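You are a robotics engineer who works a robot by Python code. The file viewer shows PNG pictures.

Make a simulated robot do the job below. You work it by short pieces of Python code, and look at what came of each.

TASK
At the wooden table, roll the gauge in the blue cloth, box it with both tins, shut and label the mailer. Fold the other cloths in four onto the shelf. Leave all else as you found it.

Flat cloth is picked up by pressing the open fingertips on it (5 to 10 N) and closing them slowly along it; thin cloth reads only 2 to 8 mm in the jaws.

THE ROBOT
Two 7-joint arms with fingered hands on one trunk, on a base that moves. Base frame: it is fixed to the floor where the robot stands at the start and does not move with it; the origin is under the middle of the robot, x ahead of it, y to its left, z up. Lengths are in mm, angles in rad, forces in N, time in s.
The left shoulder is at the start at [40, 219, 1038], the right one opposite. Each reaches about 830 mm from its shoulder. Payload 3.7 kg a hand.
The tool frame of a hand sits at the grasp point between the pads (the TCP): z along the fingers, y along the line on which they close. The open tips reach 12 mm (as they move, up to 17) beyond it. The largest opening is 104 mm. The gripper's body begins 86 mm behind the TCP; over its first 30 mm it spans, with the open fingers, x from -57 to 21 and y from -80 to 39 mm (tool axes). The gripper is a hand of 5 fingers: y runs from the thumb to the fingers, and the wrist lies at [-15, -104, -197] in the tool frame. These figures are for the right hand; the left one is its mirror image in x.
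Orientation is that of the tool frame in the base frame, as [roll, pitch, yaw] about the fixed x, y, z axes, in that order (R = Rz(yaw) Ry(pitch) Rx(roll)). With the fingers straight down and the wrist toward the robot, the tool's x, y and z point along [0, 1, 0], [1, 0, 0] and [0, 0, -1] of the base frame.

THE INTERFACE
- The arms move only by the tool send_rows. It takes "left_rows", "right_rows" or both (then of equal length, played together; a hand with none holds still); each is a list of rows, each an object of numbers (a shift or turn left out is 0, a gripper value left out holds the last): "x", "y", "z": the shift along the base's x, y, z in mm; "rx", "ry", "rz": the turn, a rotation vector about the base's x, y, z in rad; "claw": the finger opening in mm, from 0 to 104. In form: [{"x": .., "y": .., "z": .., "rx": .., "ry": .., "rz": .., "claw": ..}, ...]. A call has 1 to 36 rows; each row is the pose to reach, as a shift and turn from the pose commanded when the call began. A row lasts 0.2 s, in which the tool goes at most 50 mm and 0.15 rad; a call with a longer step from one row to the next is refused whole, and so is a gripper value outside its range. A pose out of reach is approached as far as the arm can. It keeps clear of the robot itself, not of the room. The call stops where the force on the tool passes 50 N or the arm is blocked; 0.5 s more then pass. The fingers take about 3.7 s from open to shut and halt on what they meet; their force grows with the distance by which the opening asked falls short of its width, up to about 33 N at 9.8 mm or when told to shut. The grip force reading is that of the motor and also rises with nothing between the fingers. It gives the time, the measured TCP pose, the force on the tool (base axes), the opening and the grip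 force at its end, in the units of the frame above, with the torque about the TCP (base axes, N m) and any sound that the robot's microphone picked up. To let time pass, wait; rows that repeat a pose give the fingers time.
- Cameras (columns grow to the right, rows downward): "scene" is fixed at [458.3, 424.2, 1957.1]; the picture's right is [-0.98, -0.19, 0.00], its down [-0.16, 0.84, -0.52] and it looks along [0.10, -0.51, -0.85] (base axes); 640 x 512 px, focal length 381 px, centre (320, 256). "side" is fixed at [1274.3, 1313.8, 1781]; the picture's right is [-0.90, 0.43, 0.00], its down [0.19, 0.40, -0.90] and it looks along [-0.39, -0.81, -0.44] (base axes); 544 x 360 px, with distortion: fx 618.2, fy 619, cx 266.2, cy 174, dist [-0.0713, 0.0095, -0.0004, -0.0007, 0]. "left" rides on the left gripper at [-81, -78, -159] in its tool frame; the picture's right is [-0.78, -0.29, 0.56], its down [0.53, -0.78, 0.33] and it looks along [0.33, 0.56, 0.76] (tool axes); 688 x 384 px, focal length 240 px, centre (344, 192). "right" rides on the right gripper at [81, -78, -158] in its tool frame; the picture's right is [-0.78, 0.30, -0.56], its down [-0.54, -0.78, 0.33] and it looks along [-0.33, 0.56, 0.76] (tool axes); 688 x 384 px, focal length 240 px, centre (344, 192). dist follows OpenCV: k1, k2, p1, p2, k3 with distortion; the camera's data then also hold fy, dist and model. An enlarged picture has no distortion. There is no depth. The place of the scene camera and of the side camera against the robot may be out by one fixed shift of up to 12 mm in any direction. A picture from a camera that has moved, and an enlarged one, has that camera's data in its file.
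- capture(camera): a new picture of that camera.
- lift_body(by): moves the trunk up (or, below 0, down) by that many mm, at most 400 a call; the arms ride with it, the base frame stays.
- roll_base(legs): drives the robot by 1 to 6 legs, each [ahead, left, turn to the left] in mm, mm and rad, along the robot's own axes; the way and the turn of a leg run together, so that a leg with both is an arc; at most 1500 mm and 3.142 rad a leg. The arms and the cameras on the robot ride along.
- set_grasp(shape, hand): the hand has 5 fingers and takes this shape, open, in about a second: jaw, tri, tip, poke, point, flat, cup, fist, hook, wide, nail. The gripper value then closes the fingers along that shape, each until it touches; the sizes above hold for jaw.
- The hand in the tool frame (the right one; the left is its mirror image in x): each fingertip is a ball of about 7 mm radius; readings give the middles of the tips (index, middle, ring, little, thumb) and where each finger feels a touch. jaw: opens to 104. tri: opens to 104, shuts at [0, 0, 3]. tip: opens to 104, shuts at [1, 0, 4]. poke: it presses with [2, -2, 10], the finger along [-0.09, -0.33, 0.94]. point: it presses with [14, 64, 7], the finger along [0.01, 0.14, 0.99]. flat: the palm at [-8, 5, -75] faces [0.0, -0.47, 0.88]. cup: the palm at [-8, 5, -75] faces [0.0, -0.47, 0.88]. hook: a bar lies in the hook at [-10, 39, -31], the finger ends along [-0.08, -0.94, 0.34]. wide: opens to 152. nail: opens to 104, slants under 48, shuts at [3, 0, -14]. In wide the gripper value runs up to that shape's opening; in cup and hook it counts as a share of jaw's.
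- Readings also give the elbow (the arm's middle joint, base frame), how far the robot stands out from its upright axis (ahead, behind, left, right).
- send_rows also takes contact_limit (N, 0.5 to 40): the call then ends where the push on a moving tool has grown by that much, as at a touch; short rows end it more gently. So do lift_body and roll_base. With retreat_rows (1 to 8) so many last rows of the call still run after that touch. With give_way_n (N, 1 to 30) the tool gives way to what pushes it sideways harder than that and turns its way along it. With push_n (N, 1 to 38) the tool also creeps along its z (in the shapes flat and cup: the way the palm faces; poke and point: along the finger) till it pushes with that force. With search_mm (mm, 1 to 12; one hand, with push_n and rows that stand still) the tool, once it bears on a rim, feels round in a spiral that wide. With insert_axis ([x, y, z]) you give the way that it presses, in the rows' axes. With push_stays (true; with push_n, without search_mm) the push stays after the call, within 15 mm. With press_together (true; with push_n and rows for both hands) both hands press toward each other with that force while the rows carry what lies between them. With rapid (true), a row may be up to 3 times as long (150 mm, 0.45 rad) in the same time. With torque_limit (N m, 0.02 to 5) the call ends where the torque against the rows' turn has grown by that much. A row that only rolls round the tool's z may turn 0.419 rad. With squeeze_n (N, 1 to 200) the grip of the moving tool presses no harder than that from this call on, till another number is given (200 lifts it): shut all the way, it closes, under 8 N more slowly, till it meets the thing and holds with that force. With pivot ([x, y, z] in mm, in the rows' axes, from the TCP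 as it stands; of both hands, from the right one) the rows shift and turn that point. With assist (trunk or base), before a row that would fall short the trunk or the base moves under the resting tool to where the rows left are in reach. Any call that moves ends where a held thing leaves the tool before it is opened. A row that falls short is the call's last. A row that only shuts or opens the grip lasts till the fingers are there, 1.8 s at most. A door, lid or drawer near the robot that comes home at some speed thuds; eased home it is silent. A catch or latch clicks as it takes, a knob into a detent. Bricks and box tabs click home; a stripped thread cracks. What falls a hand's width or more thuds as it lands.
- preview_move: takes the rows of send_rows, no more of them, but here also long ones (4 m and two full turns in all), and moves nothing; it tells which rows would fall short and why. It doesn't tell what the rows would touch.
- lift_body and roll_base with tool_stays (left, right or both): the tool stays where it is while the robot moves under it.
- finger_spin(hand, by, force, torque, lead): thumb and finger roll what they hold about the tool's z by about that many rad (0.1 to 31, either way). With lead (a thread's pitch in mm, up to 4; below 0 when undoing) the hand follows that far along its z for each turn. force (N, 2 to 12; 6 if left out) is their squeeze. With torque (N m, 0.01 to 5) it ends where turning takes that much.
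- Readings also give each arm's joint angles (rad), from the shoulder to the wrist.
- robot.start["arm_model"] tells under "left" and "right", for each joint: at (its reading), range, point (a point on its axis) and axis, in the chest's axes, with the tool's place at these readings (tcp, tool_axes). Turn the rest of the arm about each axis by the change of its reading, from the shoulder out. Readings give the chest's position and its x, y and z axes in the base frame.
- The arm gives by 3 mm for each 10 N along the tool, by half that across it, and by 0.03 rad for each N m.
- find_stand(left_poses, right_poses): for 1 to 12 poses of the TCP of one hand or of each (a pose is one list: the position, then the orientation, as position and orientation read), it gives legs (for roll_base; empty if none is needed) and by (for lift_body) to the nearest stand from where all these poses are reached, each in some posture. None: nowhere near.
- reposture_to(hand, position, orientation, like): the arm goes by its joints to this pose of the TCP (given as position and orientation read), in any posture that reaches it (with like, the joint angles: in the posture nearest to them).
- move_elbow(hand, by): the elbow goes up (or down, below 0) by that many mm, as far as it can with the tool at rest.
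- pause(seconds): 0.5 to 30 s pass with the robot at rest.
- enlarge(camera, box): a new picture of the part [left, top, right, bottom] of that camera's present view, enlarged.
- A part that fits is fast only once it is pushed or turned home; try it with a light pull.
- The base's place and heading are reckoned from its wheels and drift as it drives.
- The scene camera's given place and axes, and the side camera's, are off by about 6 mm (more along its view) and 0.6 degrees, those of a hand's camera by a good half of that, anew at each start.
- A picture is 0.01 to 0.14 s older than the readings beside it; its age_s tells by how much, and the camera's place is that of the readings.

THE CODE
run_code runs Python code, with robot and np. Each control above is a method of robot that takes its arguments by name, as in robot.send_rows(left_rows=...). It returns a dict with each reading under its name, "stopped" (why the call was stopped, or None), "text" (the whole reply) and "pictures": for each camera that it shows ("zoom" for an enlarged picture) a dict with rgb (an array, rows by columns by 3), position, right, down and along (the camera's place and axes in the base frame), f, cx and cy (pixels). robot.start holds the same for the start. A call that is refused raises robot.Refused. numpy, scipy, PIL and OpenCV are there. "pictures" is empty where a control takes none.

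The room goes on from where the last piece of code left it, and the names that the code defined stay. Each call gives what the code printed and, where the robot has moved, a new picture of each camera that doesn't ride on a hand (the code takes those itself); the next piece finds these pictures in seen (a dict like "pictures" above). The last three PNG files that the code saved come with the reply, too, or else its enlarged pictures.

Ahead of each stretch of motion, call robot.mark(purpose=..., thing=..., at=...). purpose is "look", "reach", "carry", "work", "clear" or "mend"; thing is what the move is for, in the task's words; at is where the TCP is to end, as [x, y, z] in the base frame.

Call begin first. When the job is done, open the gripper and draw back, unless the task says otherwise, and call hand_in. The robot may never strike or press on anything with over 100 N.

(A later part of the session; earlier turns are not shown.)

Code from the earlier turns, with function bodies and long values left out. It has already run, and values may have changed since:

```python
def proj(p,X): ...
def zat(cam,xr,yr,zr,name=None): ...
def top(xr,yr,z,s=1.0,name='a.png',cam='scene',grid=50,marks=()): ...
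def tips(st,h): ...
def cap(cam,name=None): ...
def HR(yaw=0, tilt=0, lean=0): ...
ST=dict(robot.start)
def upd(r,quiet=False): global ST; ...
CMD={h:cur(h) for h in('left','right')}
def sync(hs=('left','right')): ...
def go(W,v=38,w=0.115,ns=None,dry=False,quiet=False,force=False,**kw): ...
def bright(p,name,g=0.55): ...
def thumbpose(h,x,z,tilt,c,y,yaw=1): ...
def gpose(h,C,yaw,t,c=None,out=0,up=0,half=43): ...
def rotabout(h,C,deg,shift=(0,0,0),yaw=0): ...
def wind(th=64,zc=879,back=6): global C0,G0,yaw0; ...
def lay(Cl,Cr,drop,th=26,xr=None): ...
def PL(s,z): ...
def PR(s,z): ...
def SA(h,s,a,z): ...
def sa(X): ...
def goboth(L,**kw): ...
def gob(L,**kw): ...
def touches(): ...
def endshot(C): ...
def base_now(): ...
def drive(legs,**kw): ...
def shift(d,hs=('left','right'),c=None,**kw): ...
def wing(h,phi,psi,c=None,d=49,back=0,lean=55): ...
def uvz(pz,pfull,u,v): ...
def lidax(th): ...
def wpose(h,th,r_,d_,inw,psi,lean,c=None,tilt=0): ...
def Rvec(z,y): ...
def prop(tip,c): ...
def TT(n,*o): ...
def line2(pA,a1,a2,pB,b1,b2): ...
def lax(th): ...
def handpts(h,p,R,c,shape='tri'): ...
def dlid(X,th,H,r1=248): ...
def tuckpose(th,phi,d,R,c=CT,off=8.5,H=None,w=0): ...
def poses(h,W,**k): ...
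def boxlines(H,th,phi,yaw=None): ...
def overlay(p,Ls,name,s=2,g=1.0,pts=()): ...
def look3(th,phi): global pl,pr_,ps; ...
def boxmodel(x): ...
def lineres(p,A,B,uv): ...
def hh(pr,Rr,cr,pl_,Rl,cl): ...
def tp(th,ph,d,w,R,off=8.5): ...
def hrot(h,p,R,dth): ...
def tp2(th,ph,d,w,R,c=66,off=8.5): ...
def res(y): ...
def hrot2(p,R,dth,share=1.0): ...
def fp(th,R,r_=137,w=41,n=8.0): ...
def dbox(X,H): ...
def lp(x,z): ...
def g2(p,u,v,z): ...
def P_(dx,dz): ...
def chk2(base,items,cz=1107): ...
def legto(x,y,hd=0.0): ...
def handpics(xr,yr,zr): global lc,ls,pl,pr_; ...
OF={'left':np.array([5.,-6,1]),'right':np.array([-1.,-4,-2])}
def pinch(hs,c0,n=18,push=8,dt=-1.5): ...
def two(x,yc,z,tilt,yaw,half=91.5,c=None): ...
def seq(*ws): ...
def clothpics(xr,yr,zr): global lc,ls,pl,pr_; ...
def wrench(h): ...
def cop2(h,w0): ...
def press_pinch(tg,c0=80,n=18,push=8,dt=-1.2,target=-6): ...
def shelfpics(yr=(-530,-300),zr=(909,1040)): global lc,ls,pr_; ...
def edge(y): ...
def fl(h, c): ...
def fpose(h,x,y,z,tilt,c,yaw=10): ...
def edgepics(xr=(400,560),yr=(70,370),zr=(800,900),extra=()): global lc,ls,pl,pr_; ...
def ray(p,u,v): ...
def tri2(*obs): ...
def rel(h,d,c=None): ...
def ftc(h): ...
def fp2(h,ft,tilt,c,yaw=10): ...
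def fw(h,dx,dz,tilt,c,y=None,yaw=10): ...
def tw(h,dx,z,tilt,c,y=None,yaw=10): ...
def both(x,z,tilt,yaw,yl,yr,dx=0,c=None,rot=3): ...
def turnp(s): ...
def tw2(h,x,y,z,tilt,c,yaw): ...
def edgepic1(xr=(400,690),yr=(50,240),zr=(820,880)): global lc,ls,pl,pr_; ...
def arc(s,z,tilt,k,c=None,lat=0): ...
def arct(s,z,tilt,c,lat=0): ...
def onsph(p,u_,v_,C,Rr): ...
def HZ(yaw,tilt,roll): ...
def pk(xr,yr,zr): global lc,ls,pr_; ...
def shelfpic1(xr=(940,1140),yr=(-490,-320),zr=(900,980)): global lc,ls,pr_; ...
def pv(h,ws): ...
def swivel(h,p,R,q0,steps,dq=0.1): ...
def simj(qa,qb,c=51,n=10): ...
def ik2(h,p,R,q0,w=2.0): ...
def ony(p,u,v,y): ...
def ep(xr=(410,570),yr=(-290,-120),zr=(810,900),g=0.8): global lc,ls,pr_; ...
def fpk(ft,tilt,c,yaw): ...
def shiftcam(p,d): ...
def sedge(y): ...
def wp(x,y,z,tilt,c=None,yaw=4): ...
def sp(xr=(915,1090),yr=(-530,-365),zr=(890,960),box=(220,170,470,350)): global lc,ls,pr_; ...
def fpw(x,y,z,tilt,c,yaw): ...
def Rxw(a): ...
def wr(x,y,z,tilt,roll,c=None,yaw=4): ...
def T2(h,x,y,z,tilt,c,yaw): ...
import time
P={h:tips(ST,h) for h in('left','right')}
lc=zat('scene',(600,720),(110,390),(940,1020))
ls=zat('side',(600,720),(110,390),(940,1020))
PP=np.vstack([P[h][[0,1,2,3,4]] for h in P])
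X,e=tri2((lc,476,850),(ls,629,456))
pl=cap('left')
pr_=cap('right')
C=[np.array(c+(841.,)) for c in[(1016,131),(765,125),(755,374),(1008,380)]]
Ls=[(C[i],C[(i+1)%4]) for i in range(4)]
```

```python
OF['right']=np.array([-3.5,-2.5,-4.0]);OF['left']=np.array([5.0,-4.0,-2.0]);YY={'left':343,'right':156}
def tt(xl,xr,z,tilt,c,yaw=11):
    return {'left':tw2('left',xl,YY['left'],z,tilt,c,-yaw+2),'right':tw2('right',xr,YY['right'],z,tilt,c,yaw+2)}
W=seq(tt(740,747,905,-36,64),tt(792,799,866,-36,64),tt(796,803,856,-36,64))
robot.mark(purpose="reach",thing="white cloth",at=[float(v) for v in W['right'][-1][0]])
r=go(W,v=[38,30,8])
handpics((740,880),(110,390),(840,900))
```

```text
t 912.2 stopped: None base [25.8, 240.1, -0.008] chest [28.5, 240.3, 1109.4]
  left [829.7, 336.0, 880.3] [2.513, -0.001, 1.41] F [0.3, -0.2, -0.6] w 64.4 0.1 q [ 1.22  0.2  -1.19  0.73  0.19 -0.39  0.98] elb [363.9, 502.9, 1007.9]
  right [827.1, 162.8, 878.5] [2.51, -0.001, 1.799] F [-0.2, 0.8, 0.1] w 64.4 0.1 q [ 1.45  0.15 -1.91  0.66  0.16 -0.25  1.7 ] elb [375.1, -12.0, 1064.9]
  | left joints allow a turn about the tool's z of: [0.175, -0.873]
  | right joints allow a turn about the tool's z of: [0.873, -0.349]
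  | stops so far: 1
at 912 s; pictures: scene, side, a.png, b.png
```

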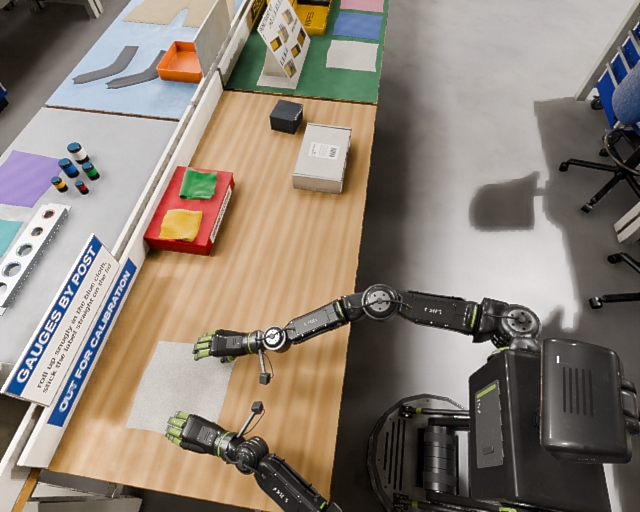

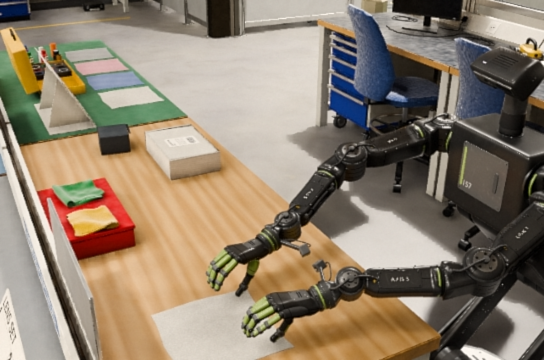

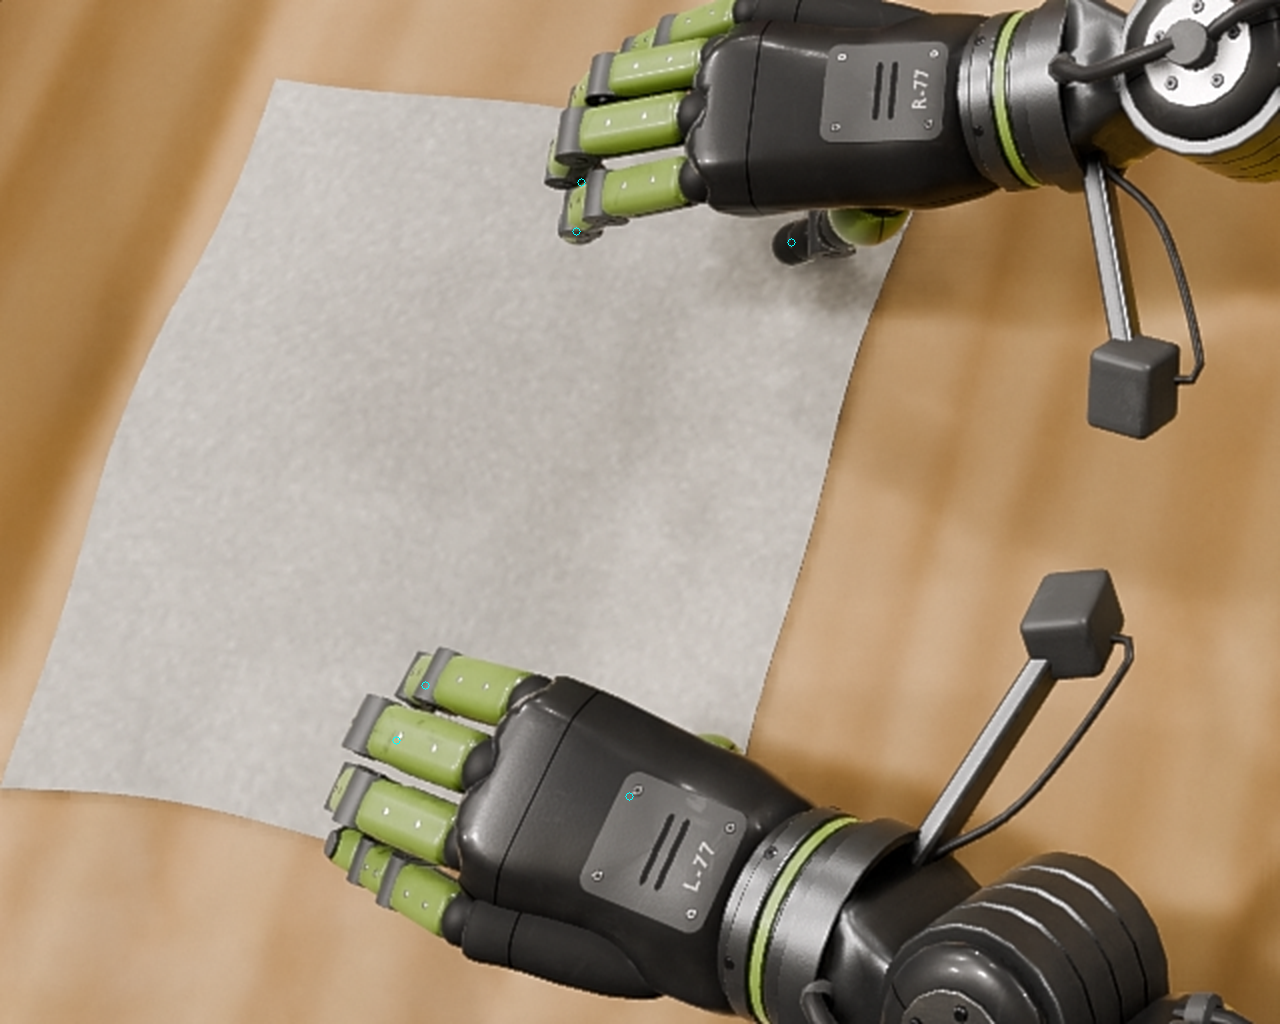

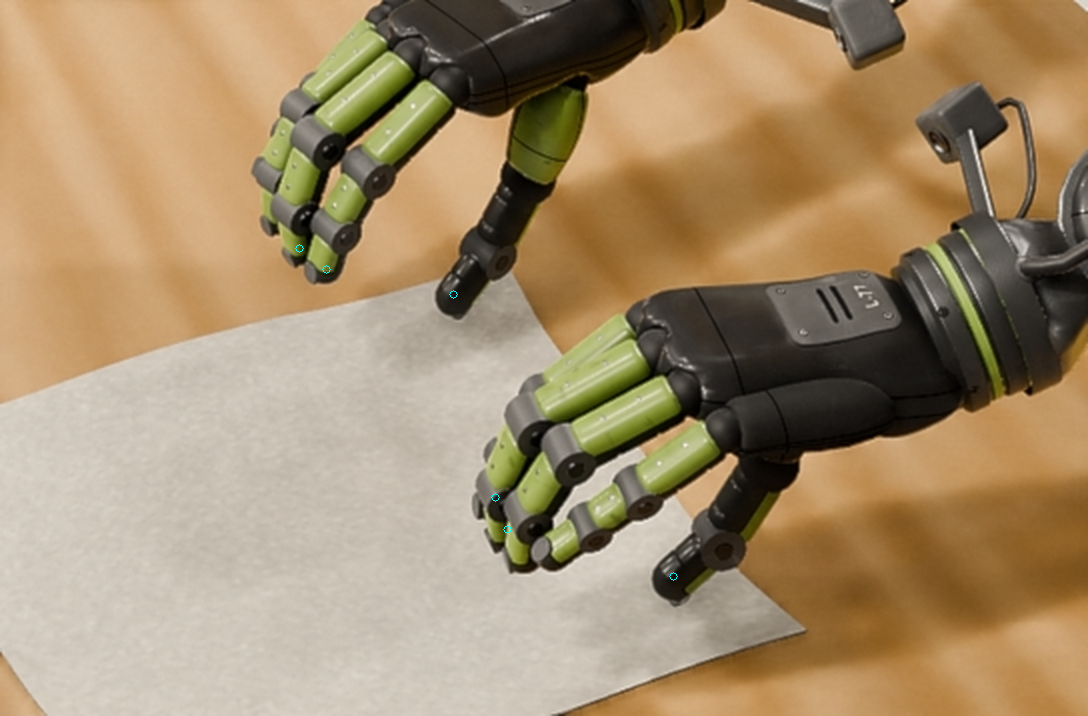

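```python
robot.mark(purpose="work",thing="white cloth",at=[830,163,873])
r=upd(robot.send_rows(left_rows=[{}]*4,right_rows=[{}]*4,push_n=3));sync()
for h in CMD: print(h,tips(ST,h)[4]-OF[h])
```

```text
t 913.5 stopped: None base [25.8, 240.1, -0.008] chest [28.6, 240.2, 1109.4]
  left [833.0, 334.9, 875.6] [2.513, -0.001, 1.41] F [0.3, -0.2, -0.5] w 64.4 0.1 q [ 1.22  0.18 -1.19  0.68  0.19 -0.36  0.98] elb [364.9, 495.0, 1007.9]
  right [830.5, 163.8, 874.5] [2.512, -0.001, 1.799] F [-0.4, 0.8, -0.1] w 64.4 0.0 q [ 1.44  0.13 -1.91  0.61  0.16 -0.22  1.7 ] elb [374.9, -3.9, 1060.9]
  | left_mean force: [0.36, -0.23, -0.65]
  | right_mean force: [-0.13, 0.64, 0.05]
  | left joints allow a turn about the tool's z of: [0.175, -0.873]
  | right joints allow a turn about the tool's z of: [0.873, -0.349]
  | stops so far: 1
left [797.62 343.25 851.95]
right [803.95 158.94 853.37]
at 913 s; pictures: scene, side
```

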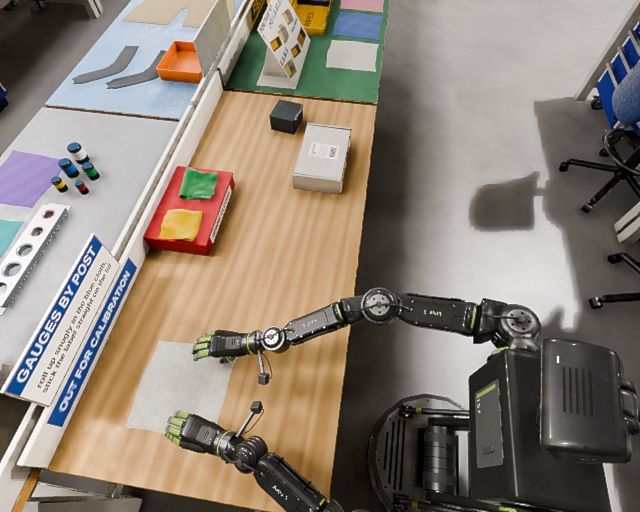

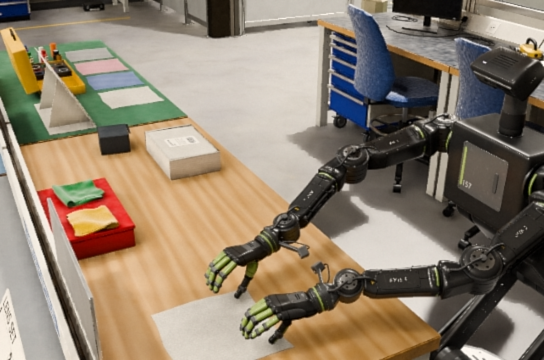

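```python
rows=[{'x':-1.5,'z':-1.0},{'x':-3,'z':-2.0},{'x':-4,'z':-2.5},{'x':-4,'z':-2.5},{'x':-4,'z':-2.5}]
r=upd(robot.send_rows(left_rows=rows,right_rows=rows,push_n=3));sync()
for h in CMD: print(h,tips(ST,h)[4]-OF[h])
```

```text
t 915.0 stopped: None base [25.8, 240.1, -0.008] chest [27.3, 240.4, 1109.5]
  left [830.4, 334.9, 872.6] [2.513, -0.001, 1.41] F [1.6, 0.0, 3.5] w 62.7 0.1 q [ 1.21  0.18 -1.18  0.69  0.18 -0.37  0.98] elb [364.1, 496.0, 1005.8]
  right [828.0, 163.9, 870.8] [2.512, -0.003, 1.8] F [-0.2, 0.6, 4.6] w 61.9 0.1 q [ 1.43  0.13 -1.89  0.62  0.14 -0.23  1.7 ] elb [375.0, -4.8, 1057.9]
  | left_mean force: [-0.1, 0.36, 4.24]
  | left_touch: [-, -, -, -, [-3.8, -42.4, 11.5]]
  | right_mean force: [-0.25, 0.47, 3.48]
  | left joints allow a turn about the tool's z of: [0.175, -0.873]
  | right joints allow a turn about the tool's z of: [0.873, -0.349]
  | stops so far: 1
left [796.52 343.2  849.79]
right [801.97 159.28 850.94]
at 915 s; pictures: scene, side
```

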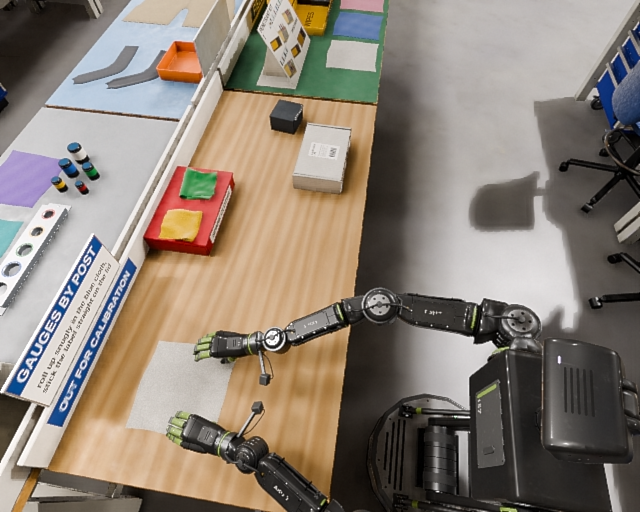

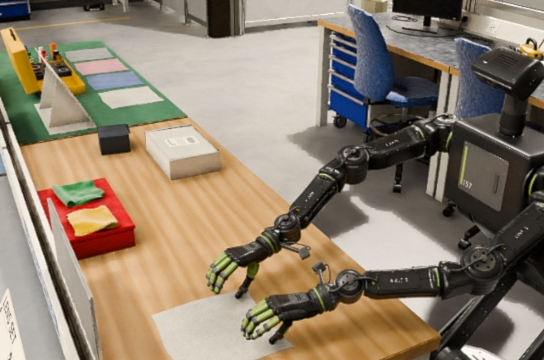

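```python
robot.mark(purpose="work",thing="white cloth",at=[505,163,871])
W={h:[rel(h,(-12,0,-1)),rel(h,(-310,0,-1)),rel(h,(-322,0,-1))] for h in('left','right')}
r=go(W,v=[6,16,6],push_n=3)
for h in CMD: print(h,tips(ST,h)[4]-OF[h])
top((380,800),(60,440),841,2.2,'c.png')
handpics((420,560),(110,390),(830,900))
```

```text
t 920.3 stopped: None base [25.8, 240.1, -0.008] chest [22.3, 240.0, 1109.3]
  left [535.4, 330.7, 853.4] [2.498, 0.004, 1.413] F [7.9, -0.1, 27.6] w 62.7 0.0 q [ 0.56  0.65 -1.01  2.14 -0.29 -1.13  1.16] elb [215.0, 638.2, 893.0]
  right [533.3, 170.8, 852.7] [2.497, -0.008, 1.795] F [6.8, 0.4, 29.0] w 61.9 0.0 q [ 1.17  0.71 -1.72  2.11 -0.24 -1.2   1.66] elb [293.0, -172.9, 1008.1]
  | left_touch: [-, -, -, -, [-1.6, -38.6, -8.7]]
  | right_touch: [-, -, -, -, [2.3, -38.9, -9.4]]
  | left joints allow a turn about the tool's z of: [1.571, -1.745]
  | right joints allow a turn about the tool's z of: [1.745, -5.76]
  | stops so far: 1
left [515.9  332.42 847.7 ]
right [521.14 174.01 847.88]
at 920 s; pictures: scene, side, c.png, a.png, b.png
```

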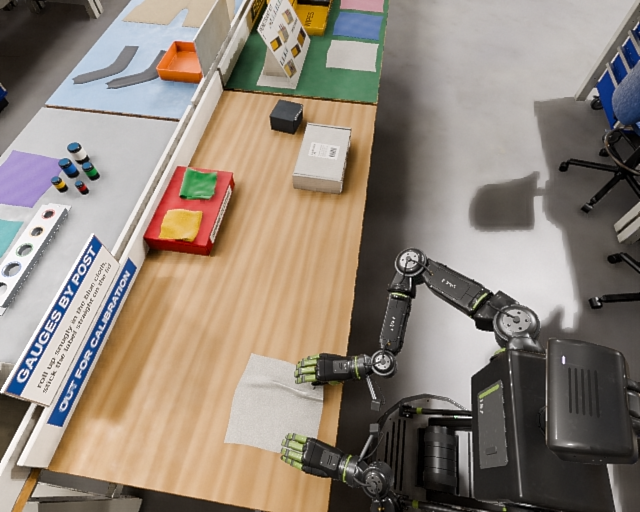

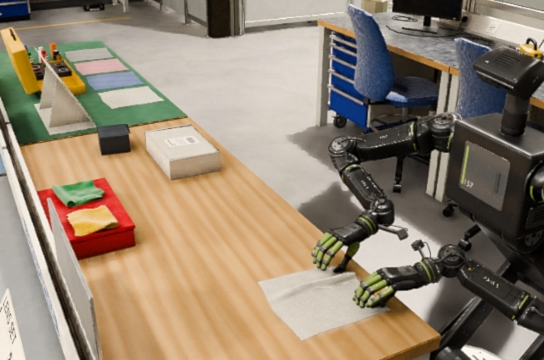

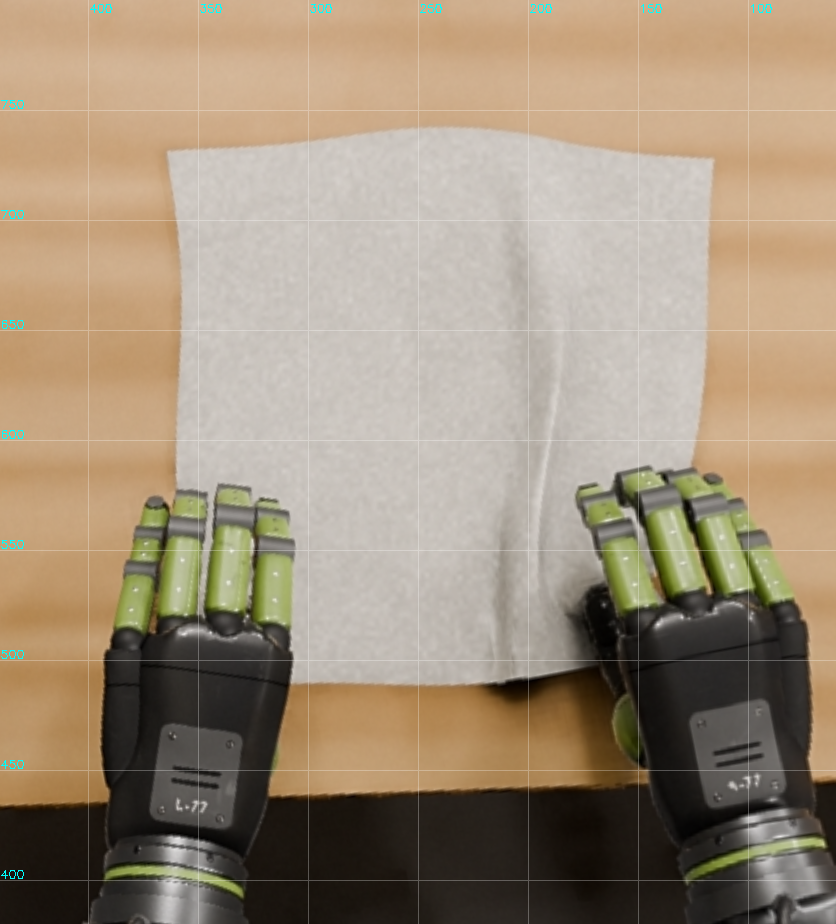

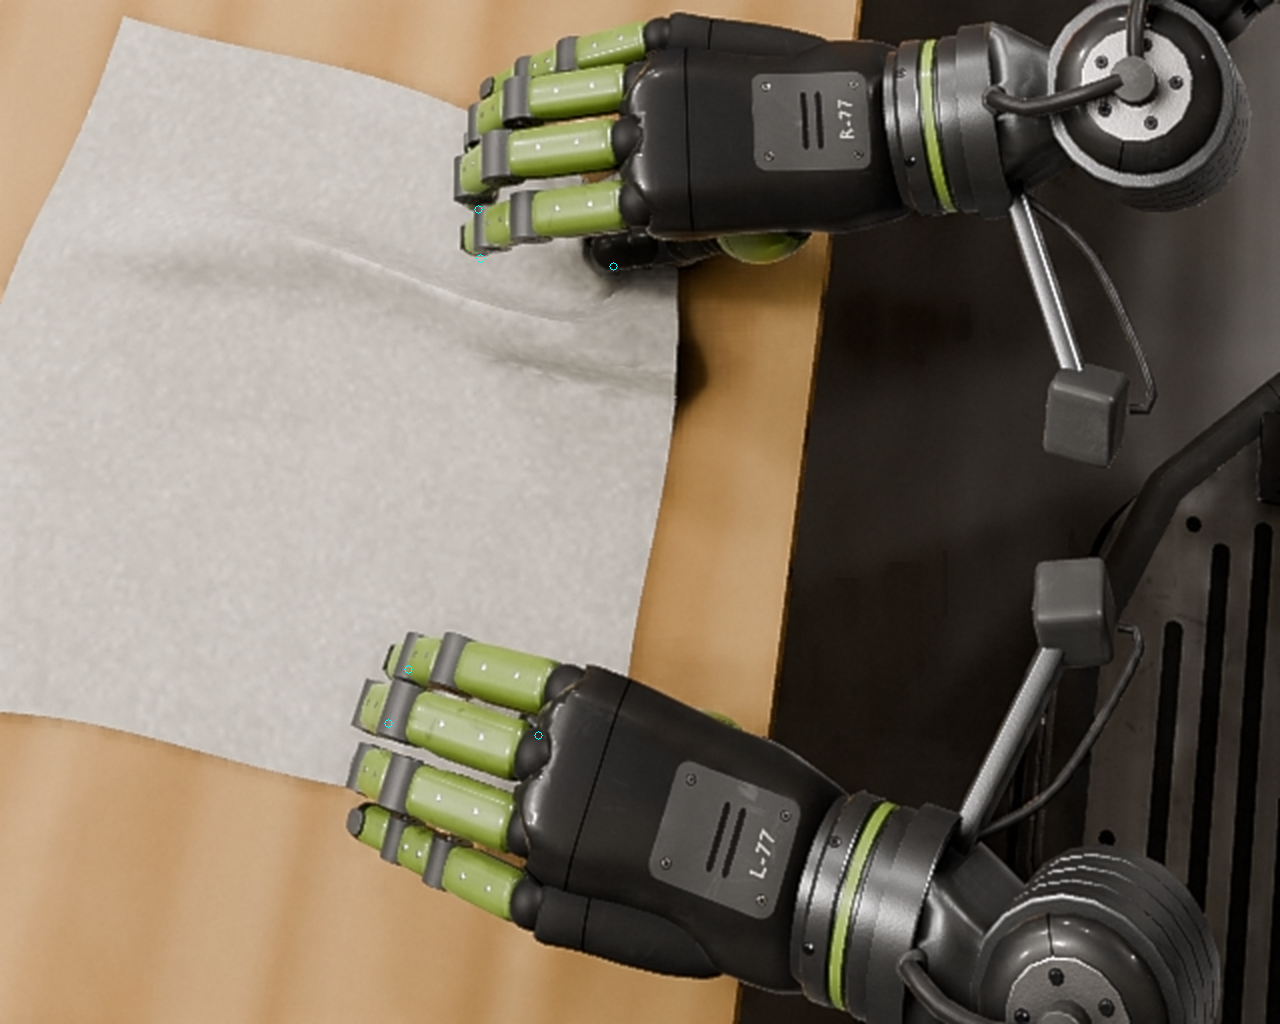

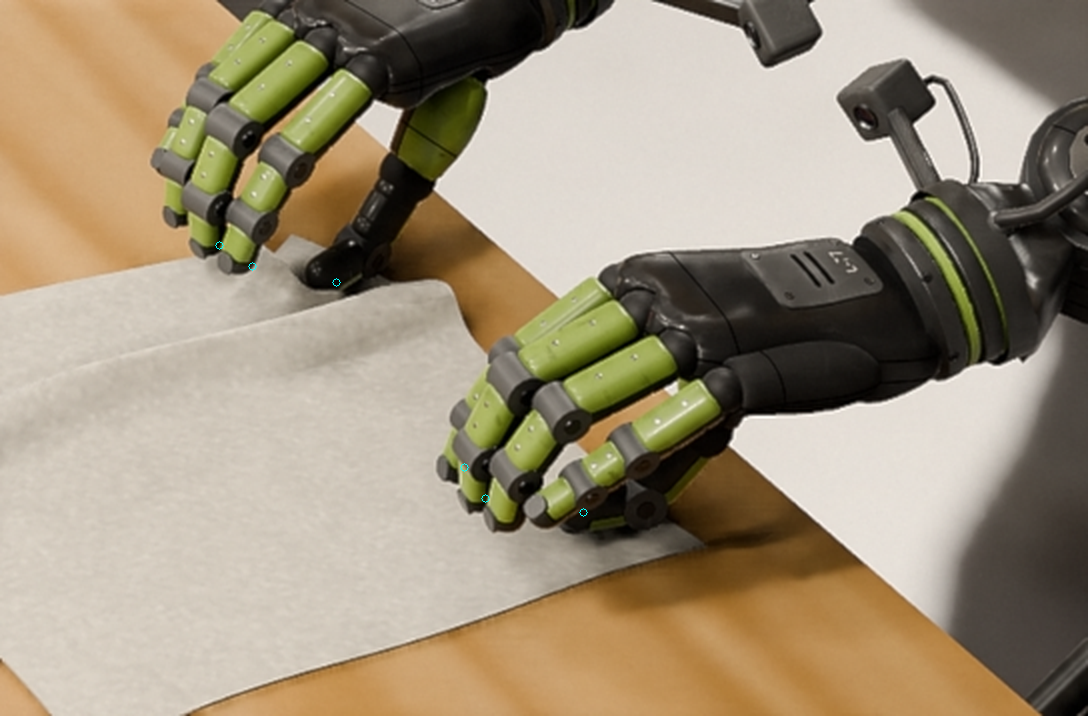

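```python
robot.mark(purpose="mend",thing="white cloth",at=[528,164,870])
RLw=HR(-9,-36);RRw=HR(13,-36)
W={'left':[(np.array([530,335.5,871.0]),RLw,None)],'right':[(np.array([528,163.0,869.5]),RRw,None)]}
r=go(W,v=5)
for h in CMD: print(h,tips(ST,h)[4]-OF[h])
top((380,800),(60,440),841,2.2,'c.png')
handpics((420,560),(110,390),(830,900))
```

```text
t 921.6 stopped: None base [25.7, 240.1, -0.008] chest [23.5, 240.4, 1109.3]
  left [528.8, 334.6, 862.3] [2.518, 0.003, 1.412] F [3.7, -1.9, 14.9] w 66.6 0.2 q [ 0.56  0.67 -1.    2.19 -0.24 -1.17  1.13] elb [216.0, 642.0, 896.8]
  right [525.3, 164.2, 860.4] [2.52, -0.001, 1.805] F [2.8, 3.2, 16.2] w 65.8 0.1 q [ 1.19  0.74 -1.71  2.17 -0.19 -1.21  1.63] elb [289.0, -181.0, 1015.0]
  | left joints allow a turn about the tool's z of: [1.396, -1.571]
  | right joints allow a turn about the tool's z of: [1.745, -5.76]
  | stops so far: 1
left [498.08 337.4  847.29]
right [503.88 166.53 849.35]
at 922 s; pictures: scene, side, c.png, a.png, b.png
```

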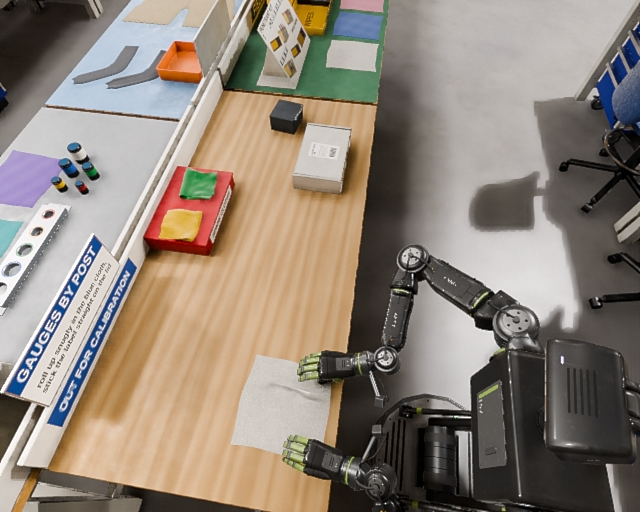

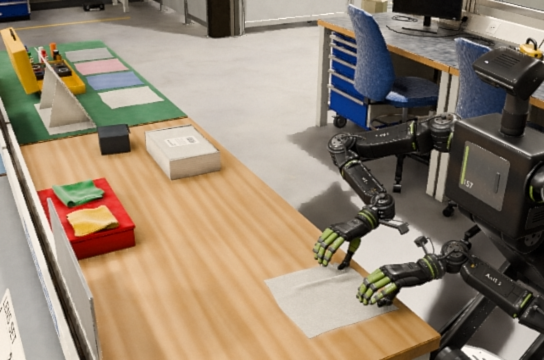

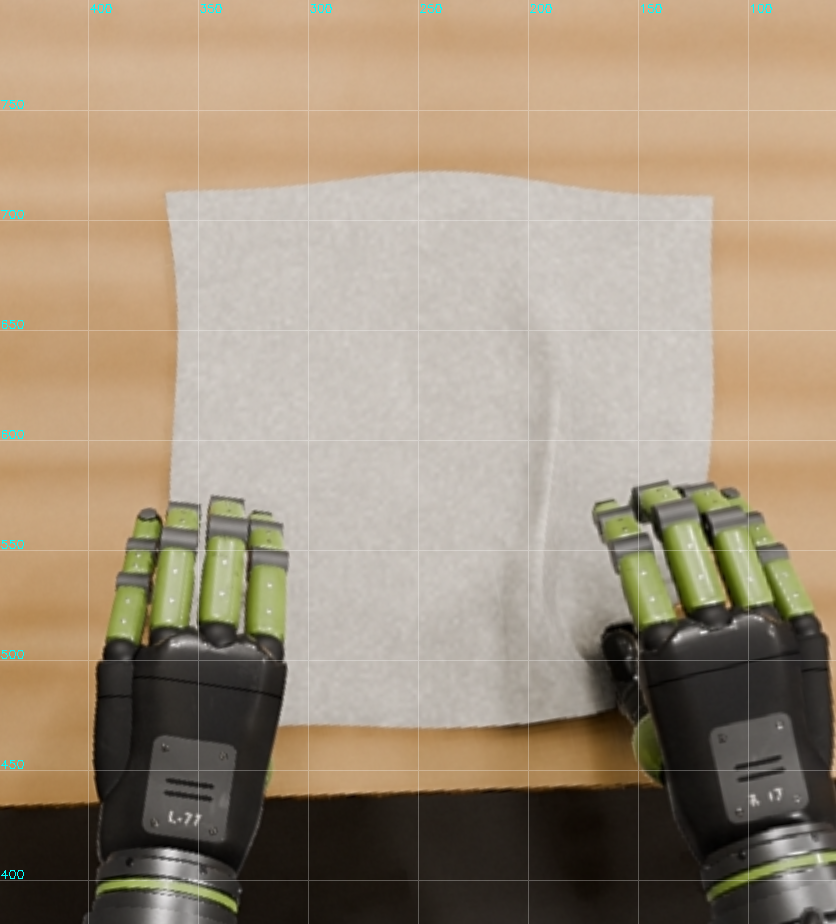

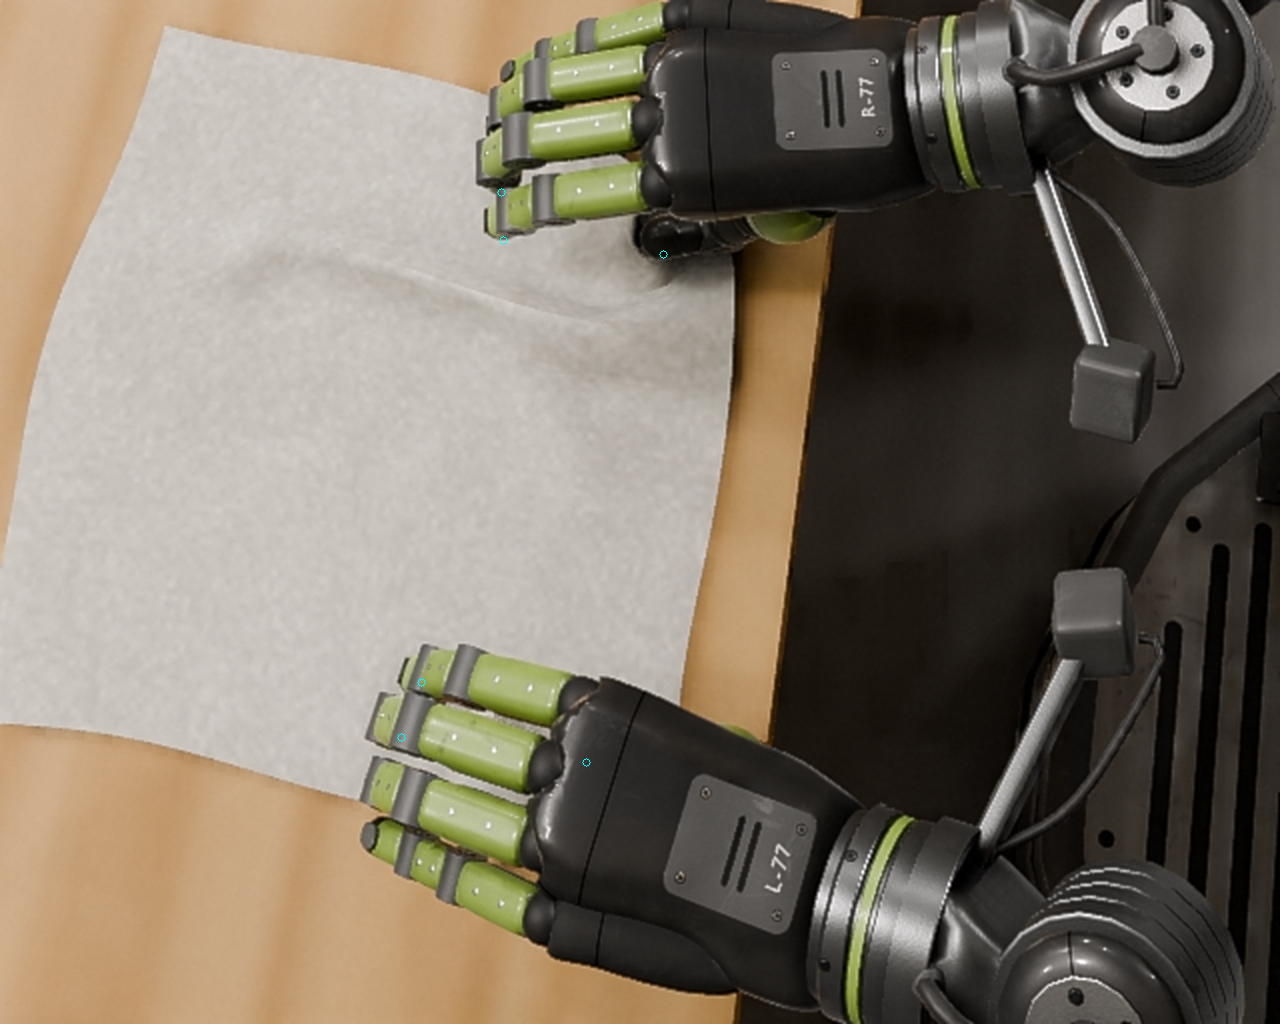

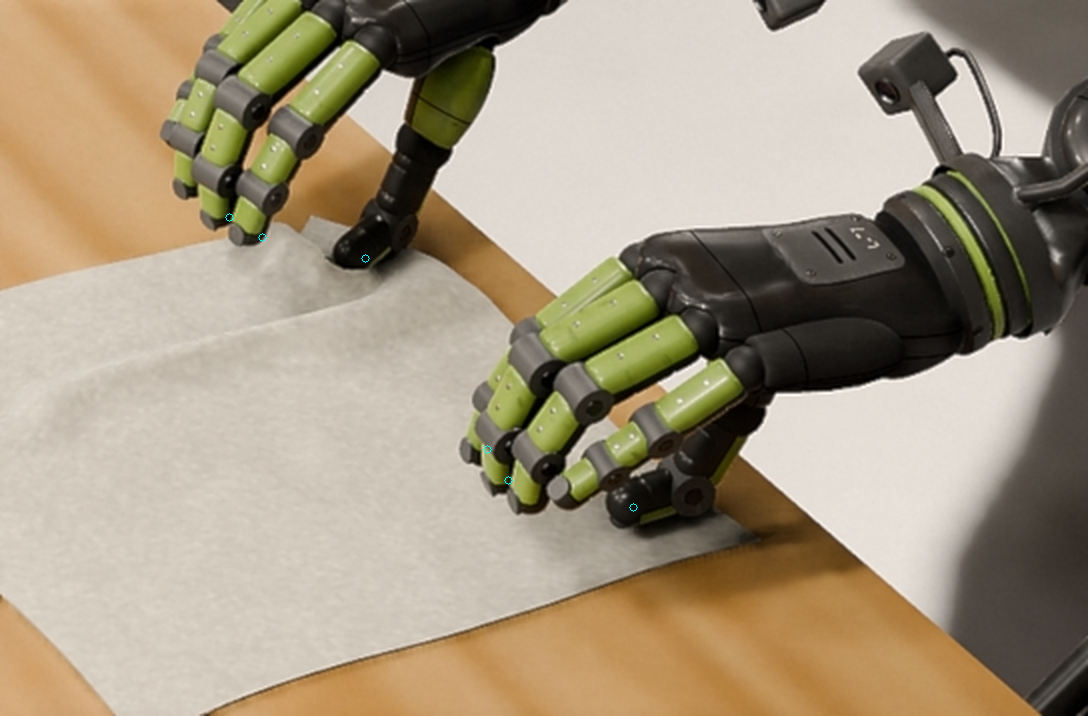

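```python
W={'left':[rel('left',(-2,1,9.5))],'right':[rel('right',(-3,-3,9.5))]}
r=go(W,v=4)
for h in CMD: print(h,tips(ST,h)[4]-OF[h])
top((380,800),(60,440),841,2.2,'c.png')
handpics((420,560),(110,390),(830,900))
```

```text
t 922.7 stopped: None base [25.8, 240.1, -0.008] chest [24.5, 240.0, 1112.4]
  left [526.7, 335.1, 867.4] [2.524, 0.002, 1.411] F [2.6, -2.2, 9.3] w 68.6 0.1 q [ 0.57  0.68 -0.99  2.2  -0.22 -1.18  1.12] elb [215.9, 642.9, 900.8]
  right [522.1, 160.2, 865.7] [2.524, 0.001, 1.804] F [1.5, 2.7, 9.6] w 66.4 0.1 q [ 1.2   0.76 -1.72  2.19 -0.19 -1.22  1.63] elb [286.8, -185.0, 1022.0]
  | left joints allow a turn about the tool's z of: [1.396, -1.571]
  | right joints allow a turn about the tool's z of: [1.571, -5.76]
  | stops so far: 1
left [490.87 342.2  848.54]
right [496.65 156.52 848.68]
at 923 s; pictures: scene, side, c.png, a.png, b.png
```

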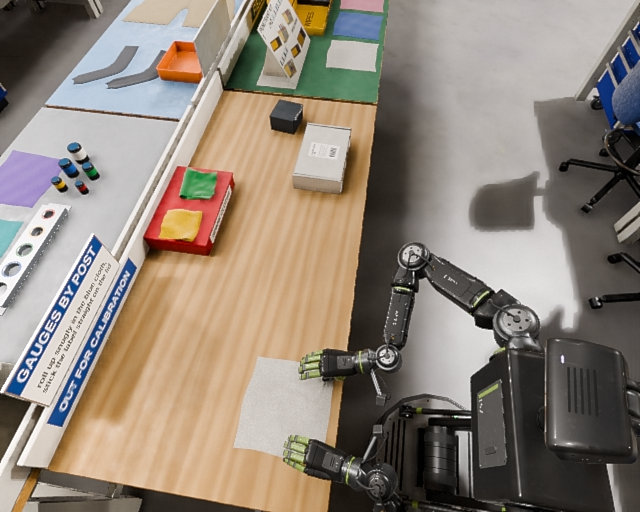

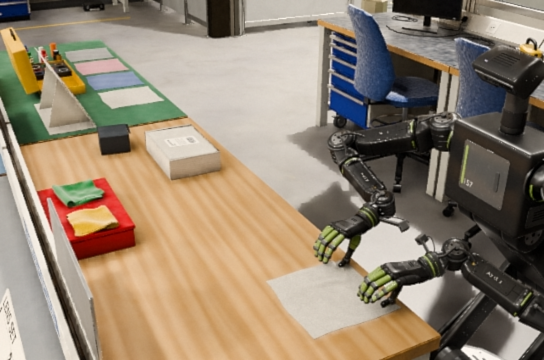

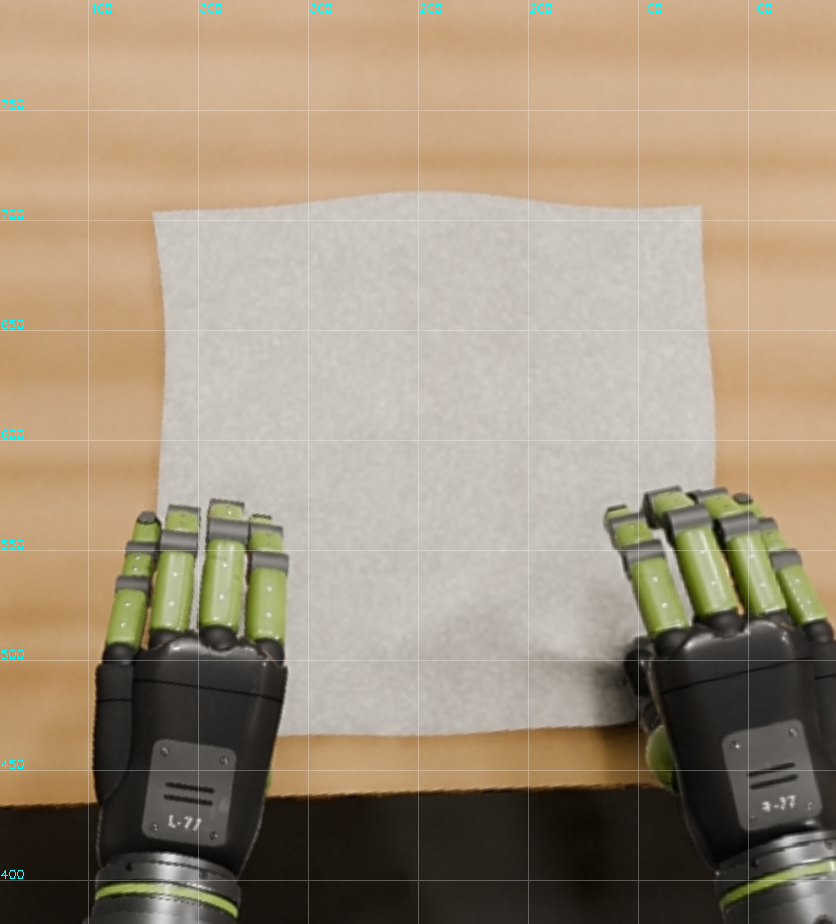

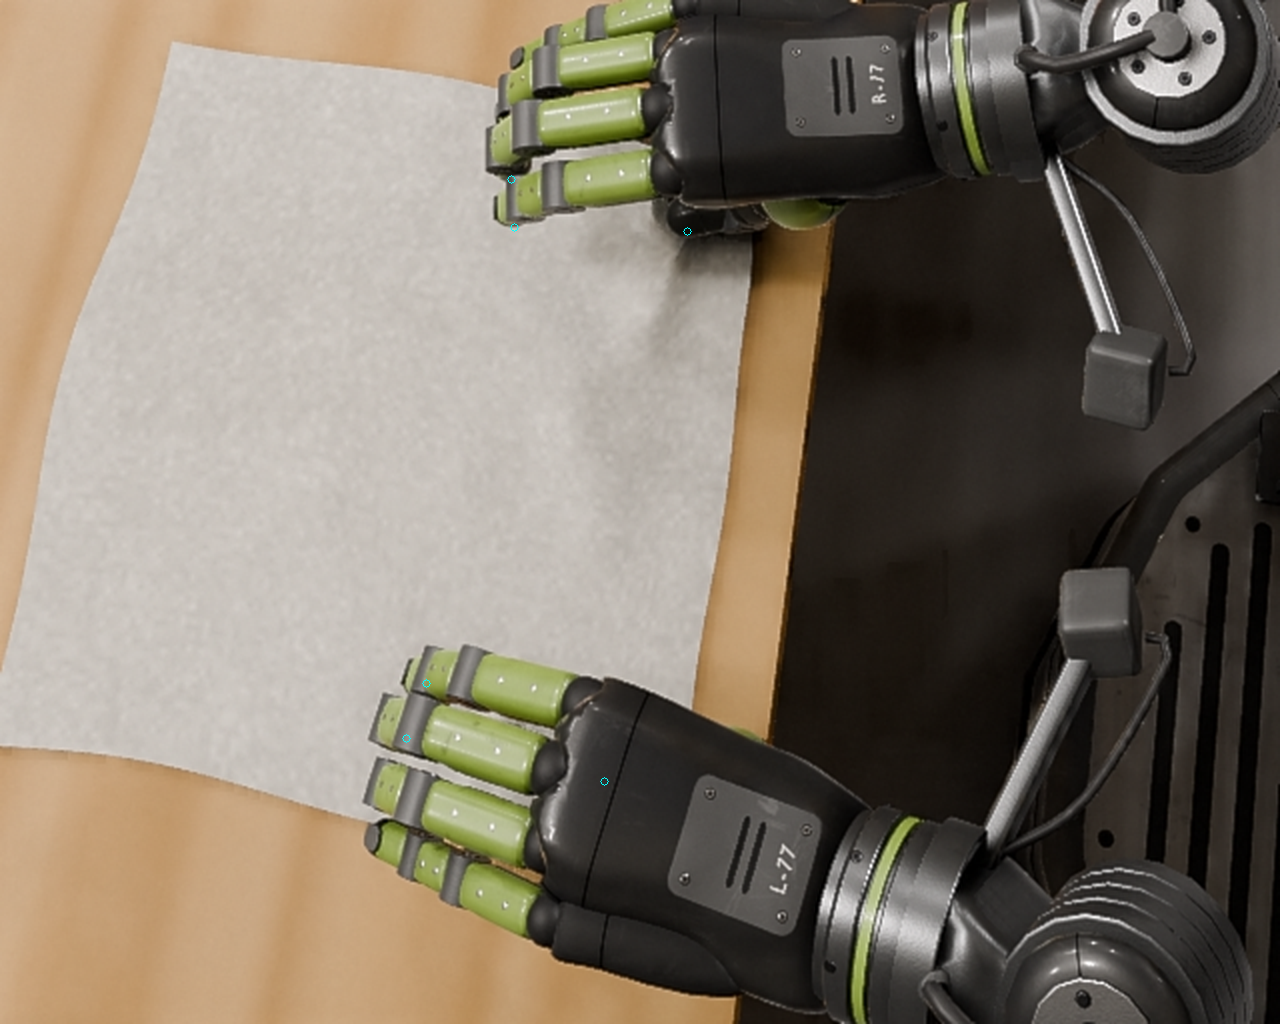

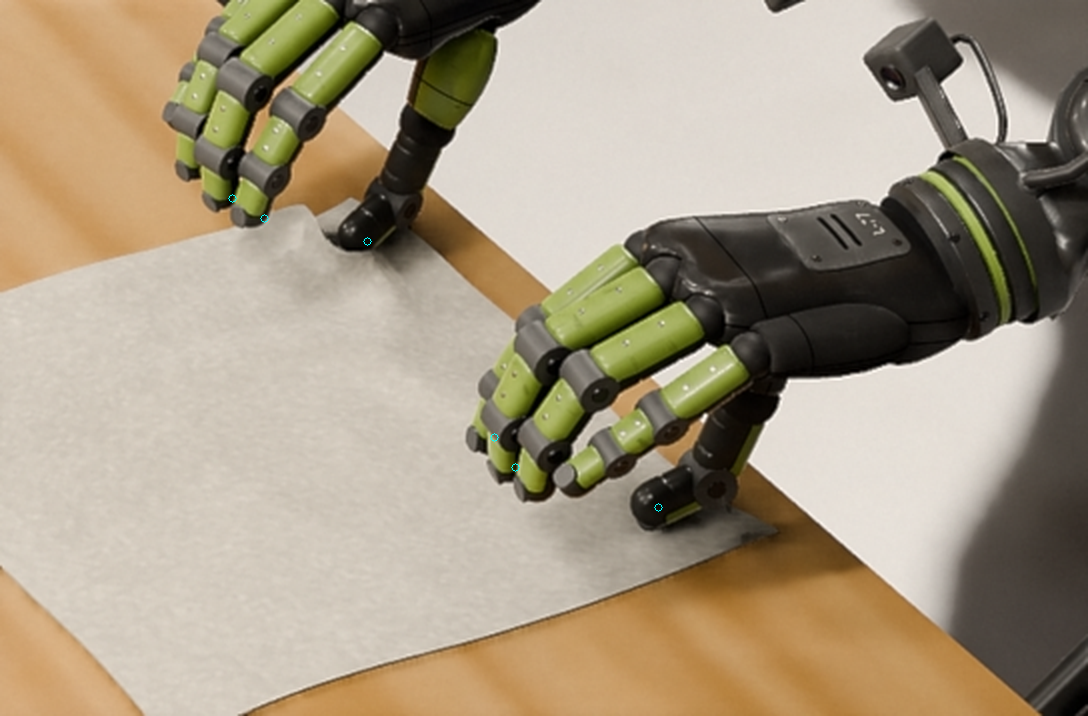

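```python
robot.mark(purpose="work",thing="white cloth",at=[475,160,869])
W={'left':[rel('left',(-6,0,3.5)),rel('left',(-46,0,4))],'right':[rel('right',(-6,0,3.5)),rel('right',(-46,0,4))]}
r=go(W,v=[5,10])
for h in CMD: print(h,tips(ST,h)[4]-OF[h])
top((380,800),(60,440),841,2.2,'c.png')
handpics((400,540),(110,390),(820,900))
```

```text
t 924.7 stopped: None base [25.8, 240.1, -0.008] chest [24.5, 240.1, 1111.7]
  left [480.9, 336.5, 870.0] [2.524, -0.003, 1.412] F [2.5, -0.5, 8.3] w 68.6 0.0 q [ 0.5   0.71 -1.02  2.35 -0.3  -1.28  1.13] elb [197.0, 652.0, 895.9]
  right [476.6, 159.0, 868.1] [2.525, 0.004, 1.803] F [2.4, 1.7, 8.0] w 67.8 0.1 q [ 1.15  0.78 -1.74  2.34 -0.24 -1.35  1.62] elb [276.9, -191.1, 1013.0]
  | left_touch: [-, -, -, -, [-4.1, -43.0, 8.9]]
  | left joints allow a turn about the tool's z of: [5.411, -1.396]
  | right joints allow a turn about the tool's z of: [1.571, -1.571]
  | stops so far: 1
left [442.59 346.21 848.61]
right [446.92 153.77 849.79]
at 925 s; pictures: scene, side, c.png, a.png, b.png
```

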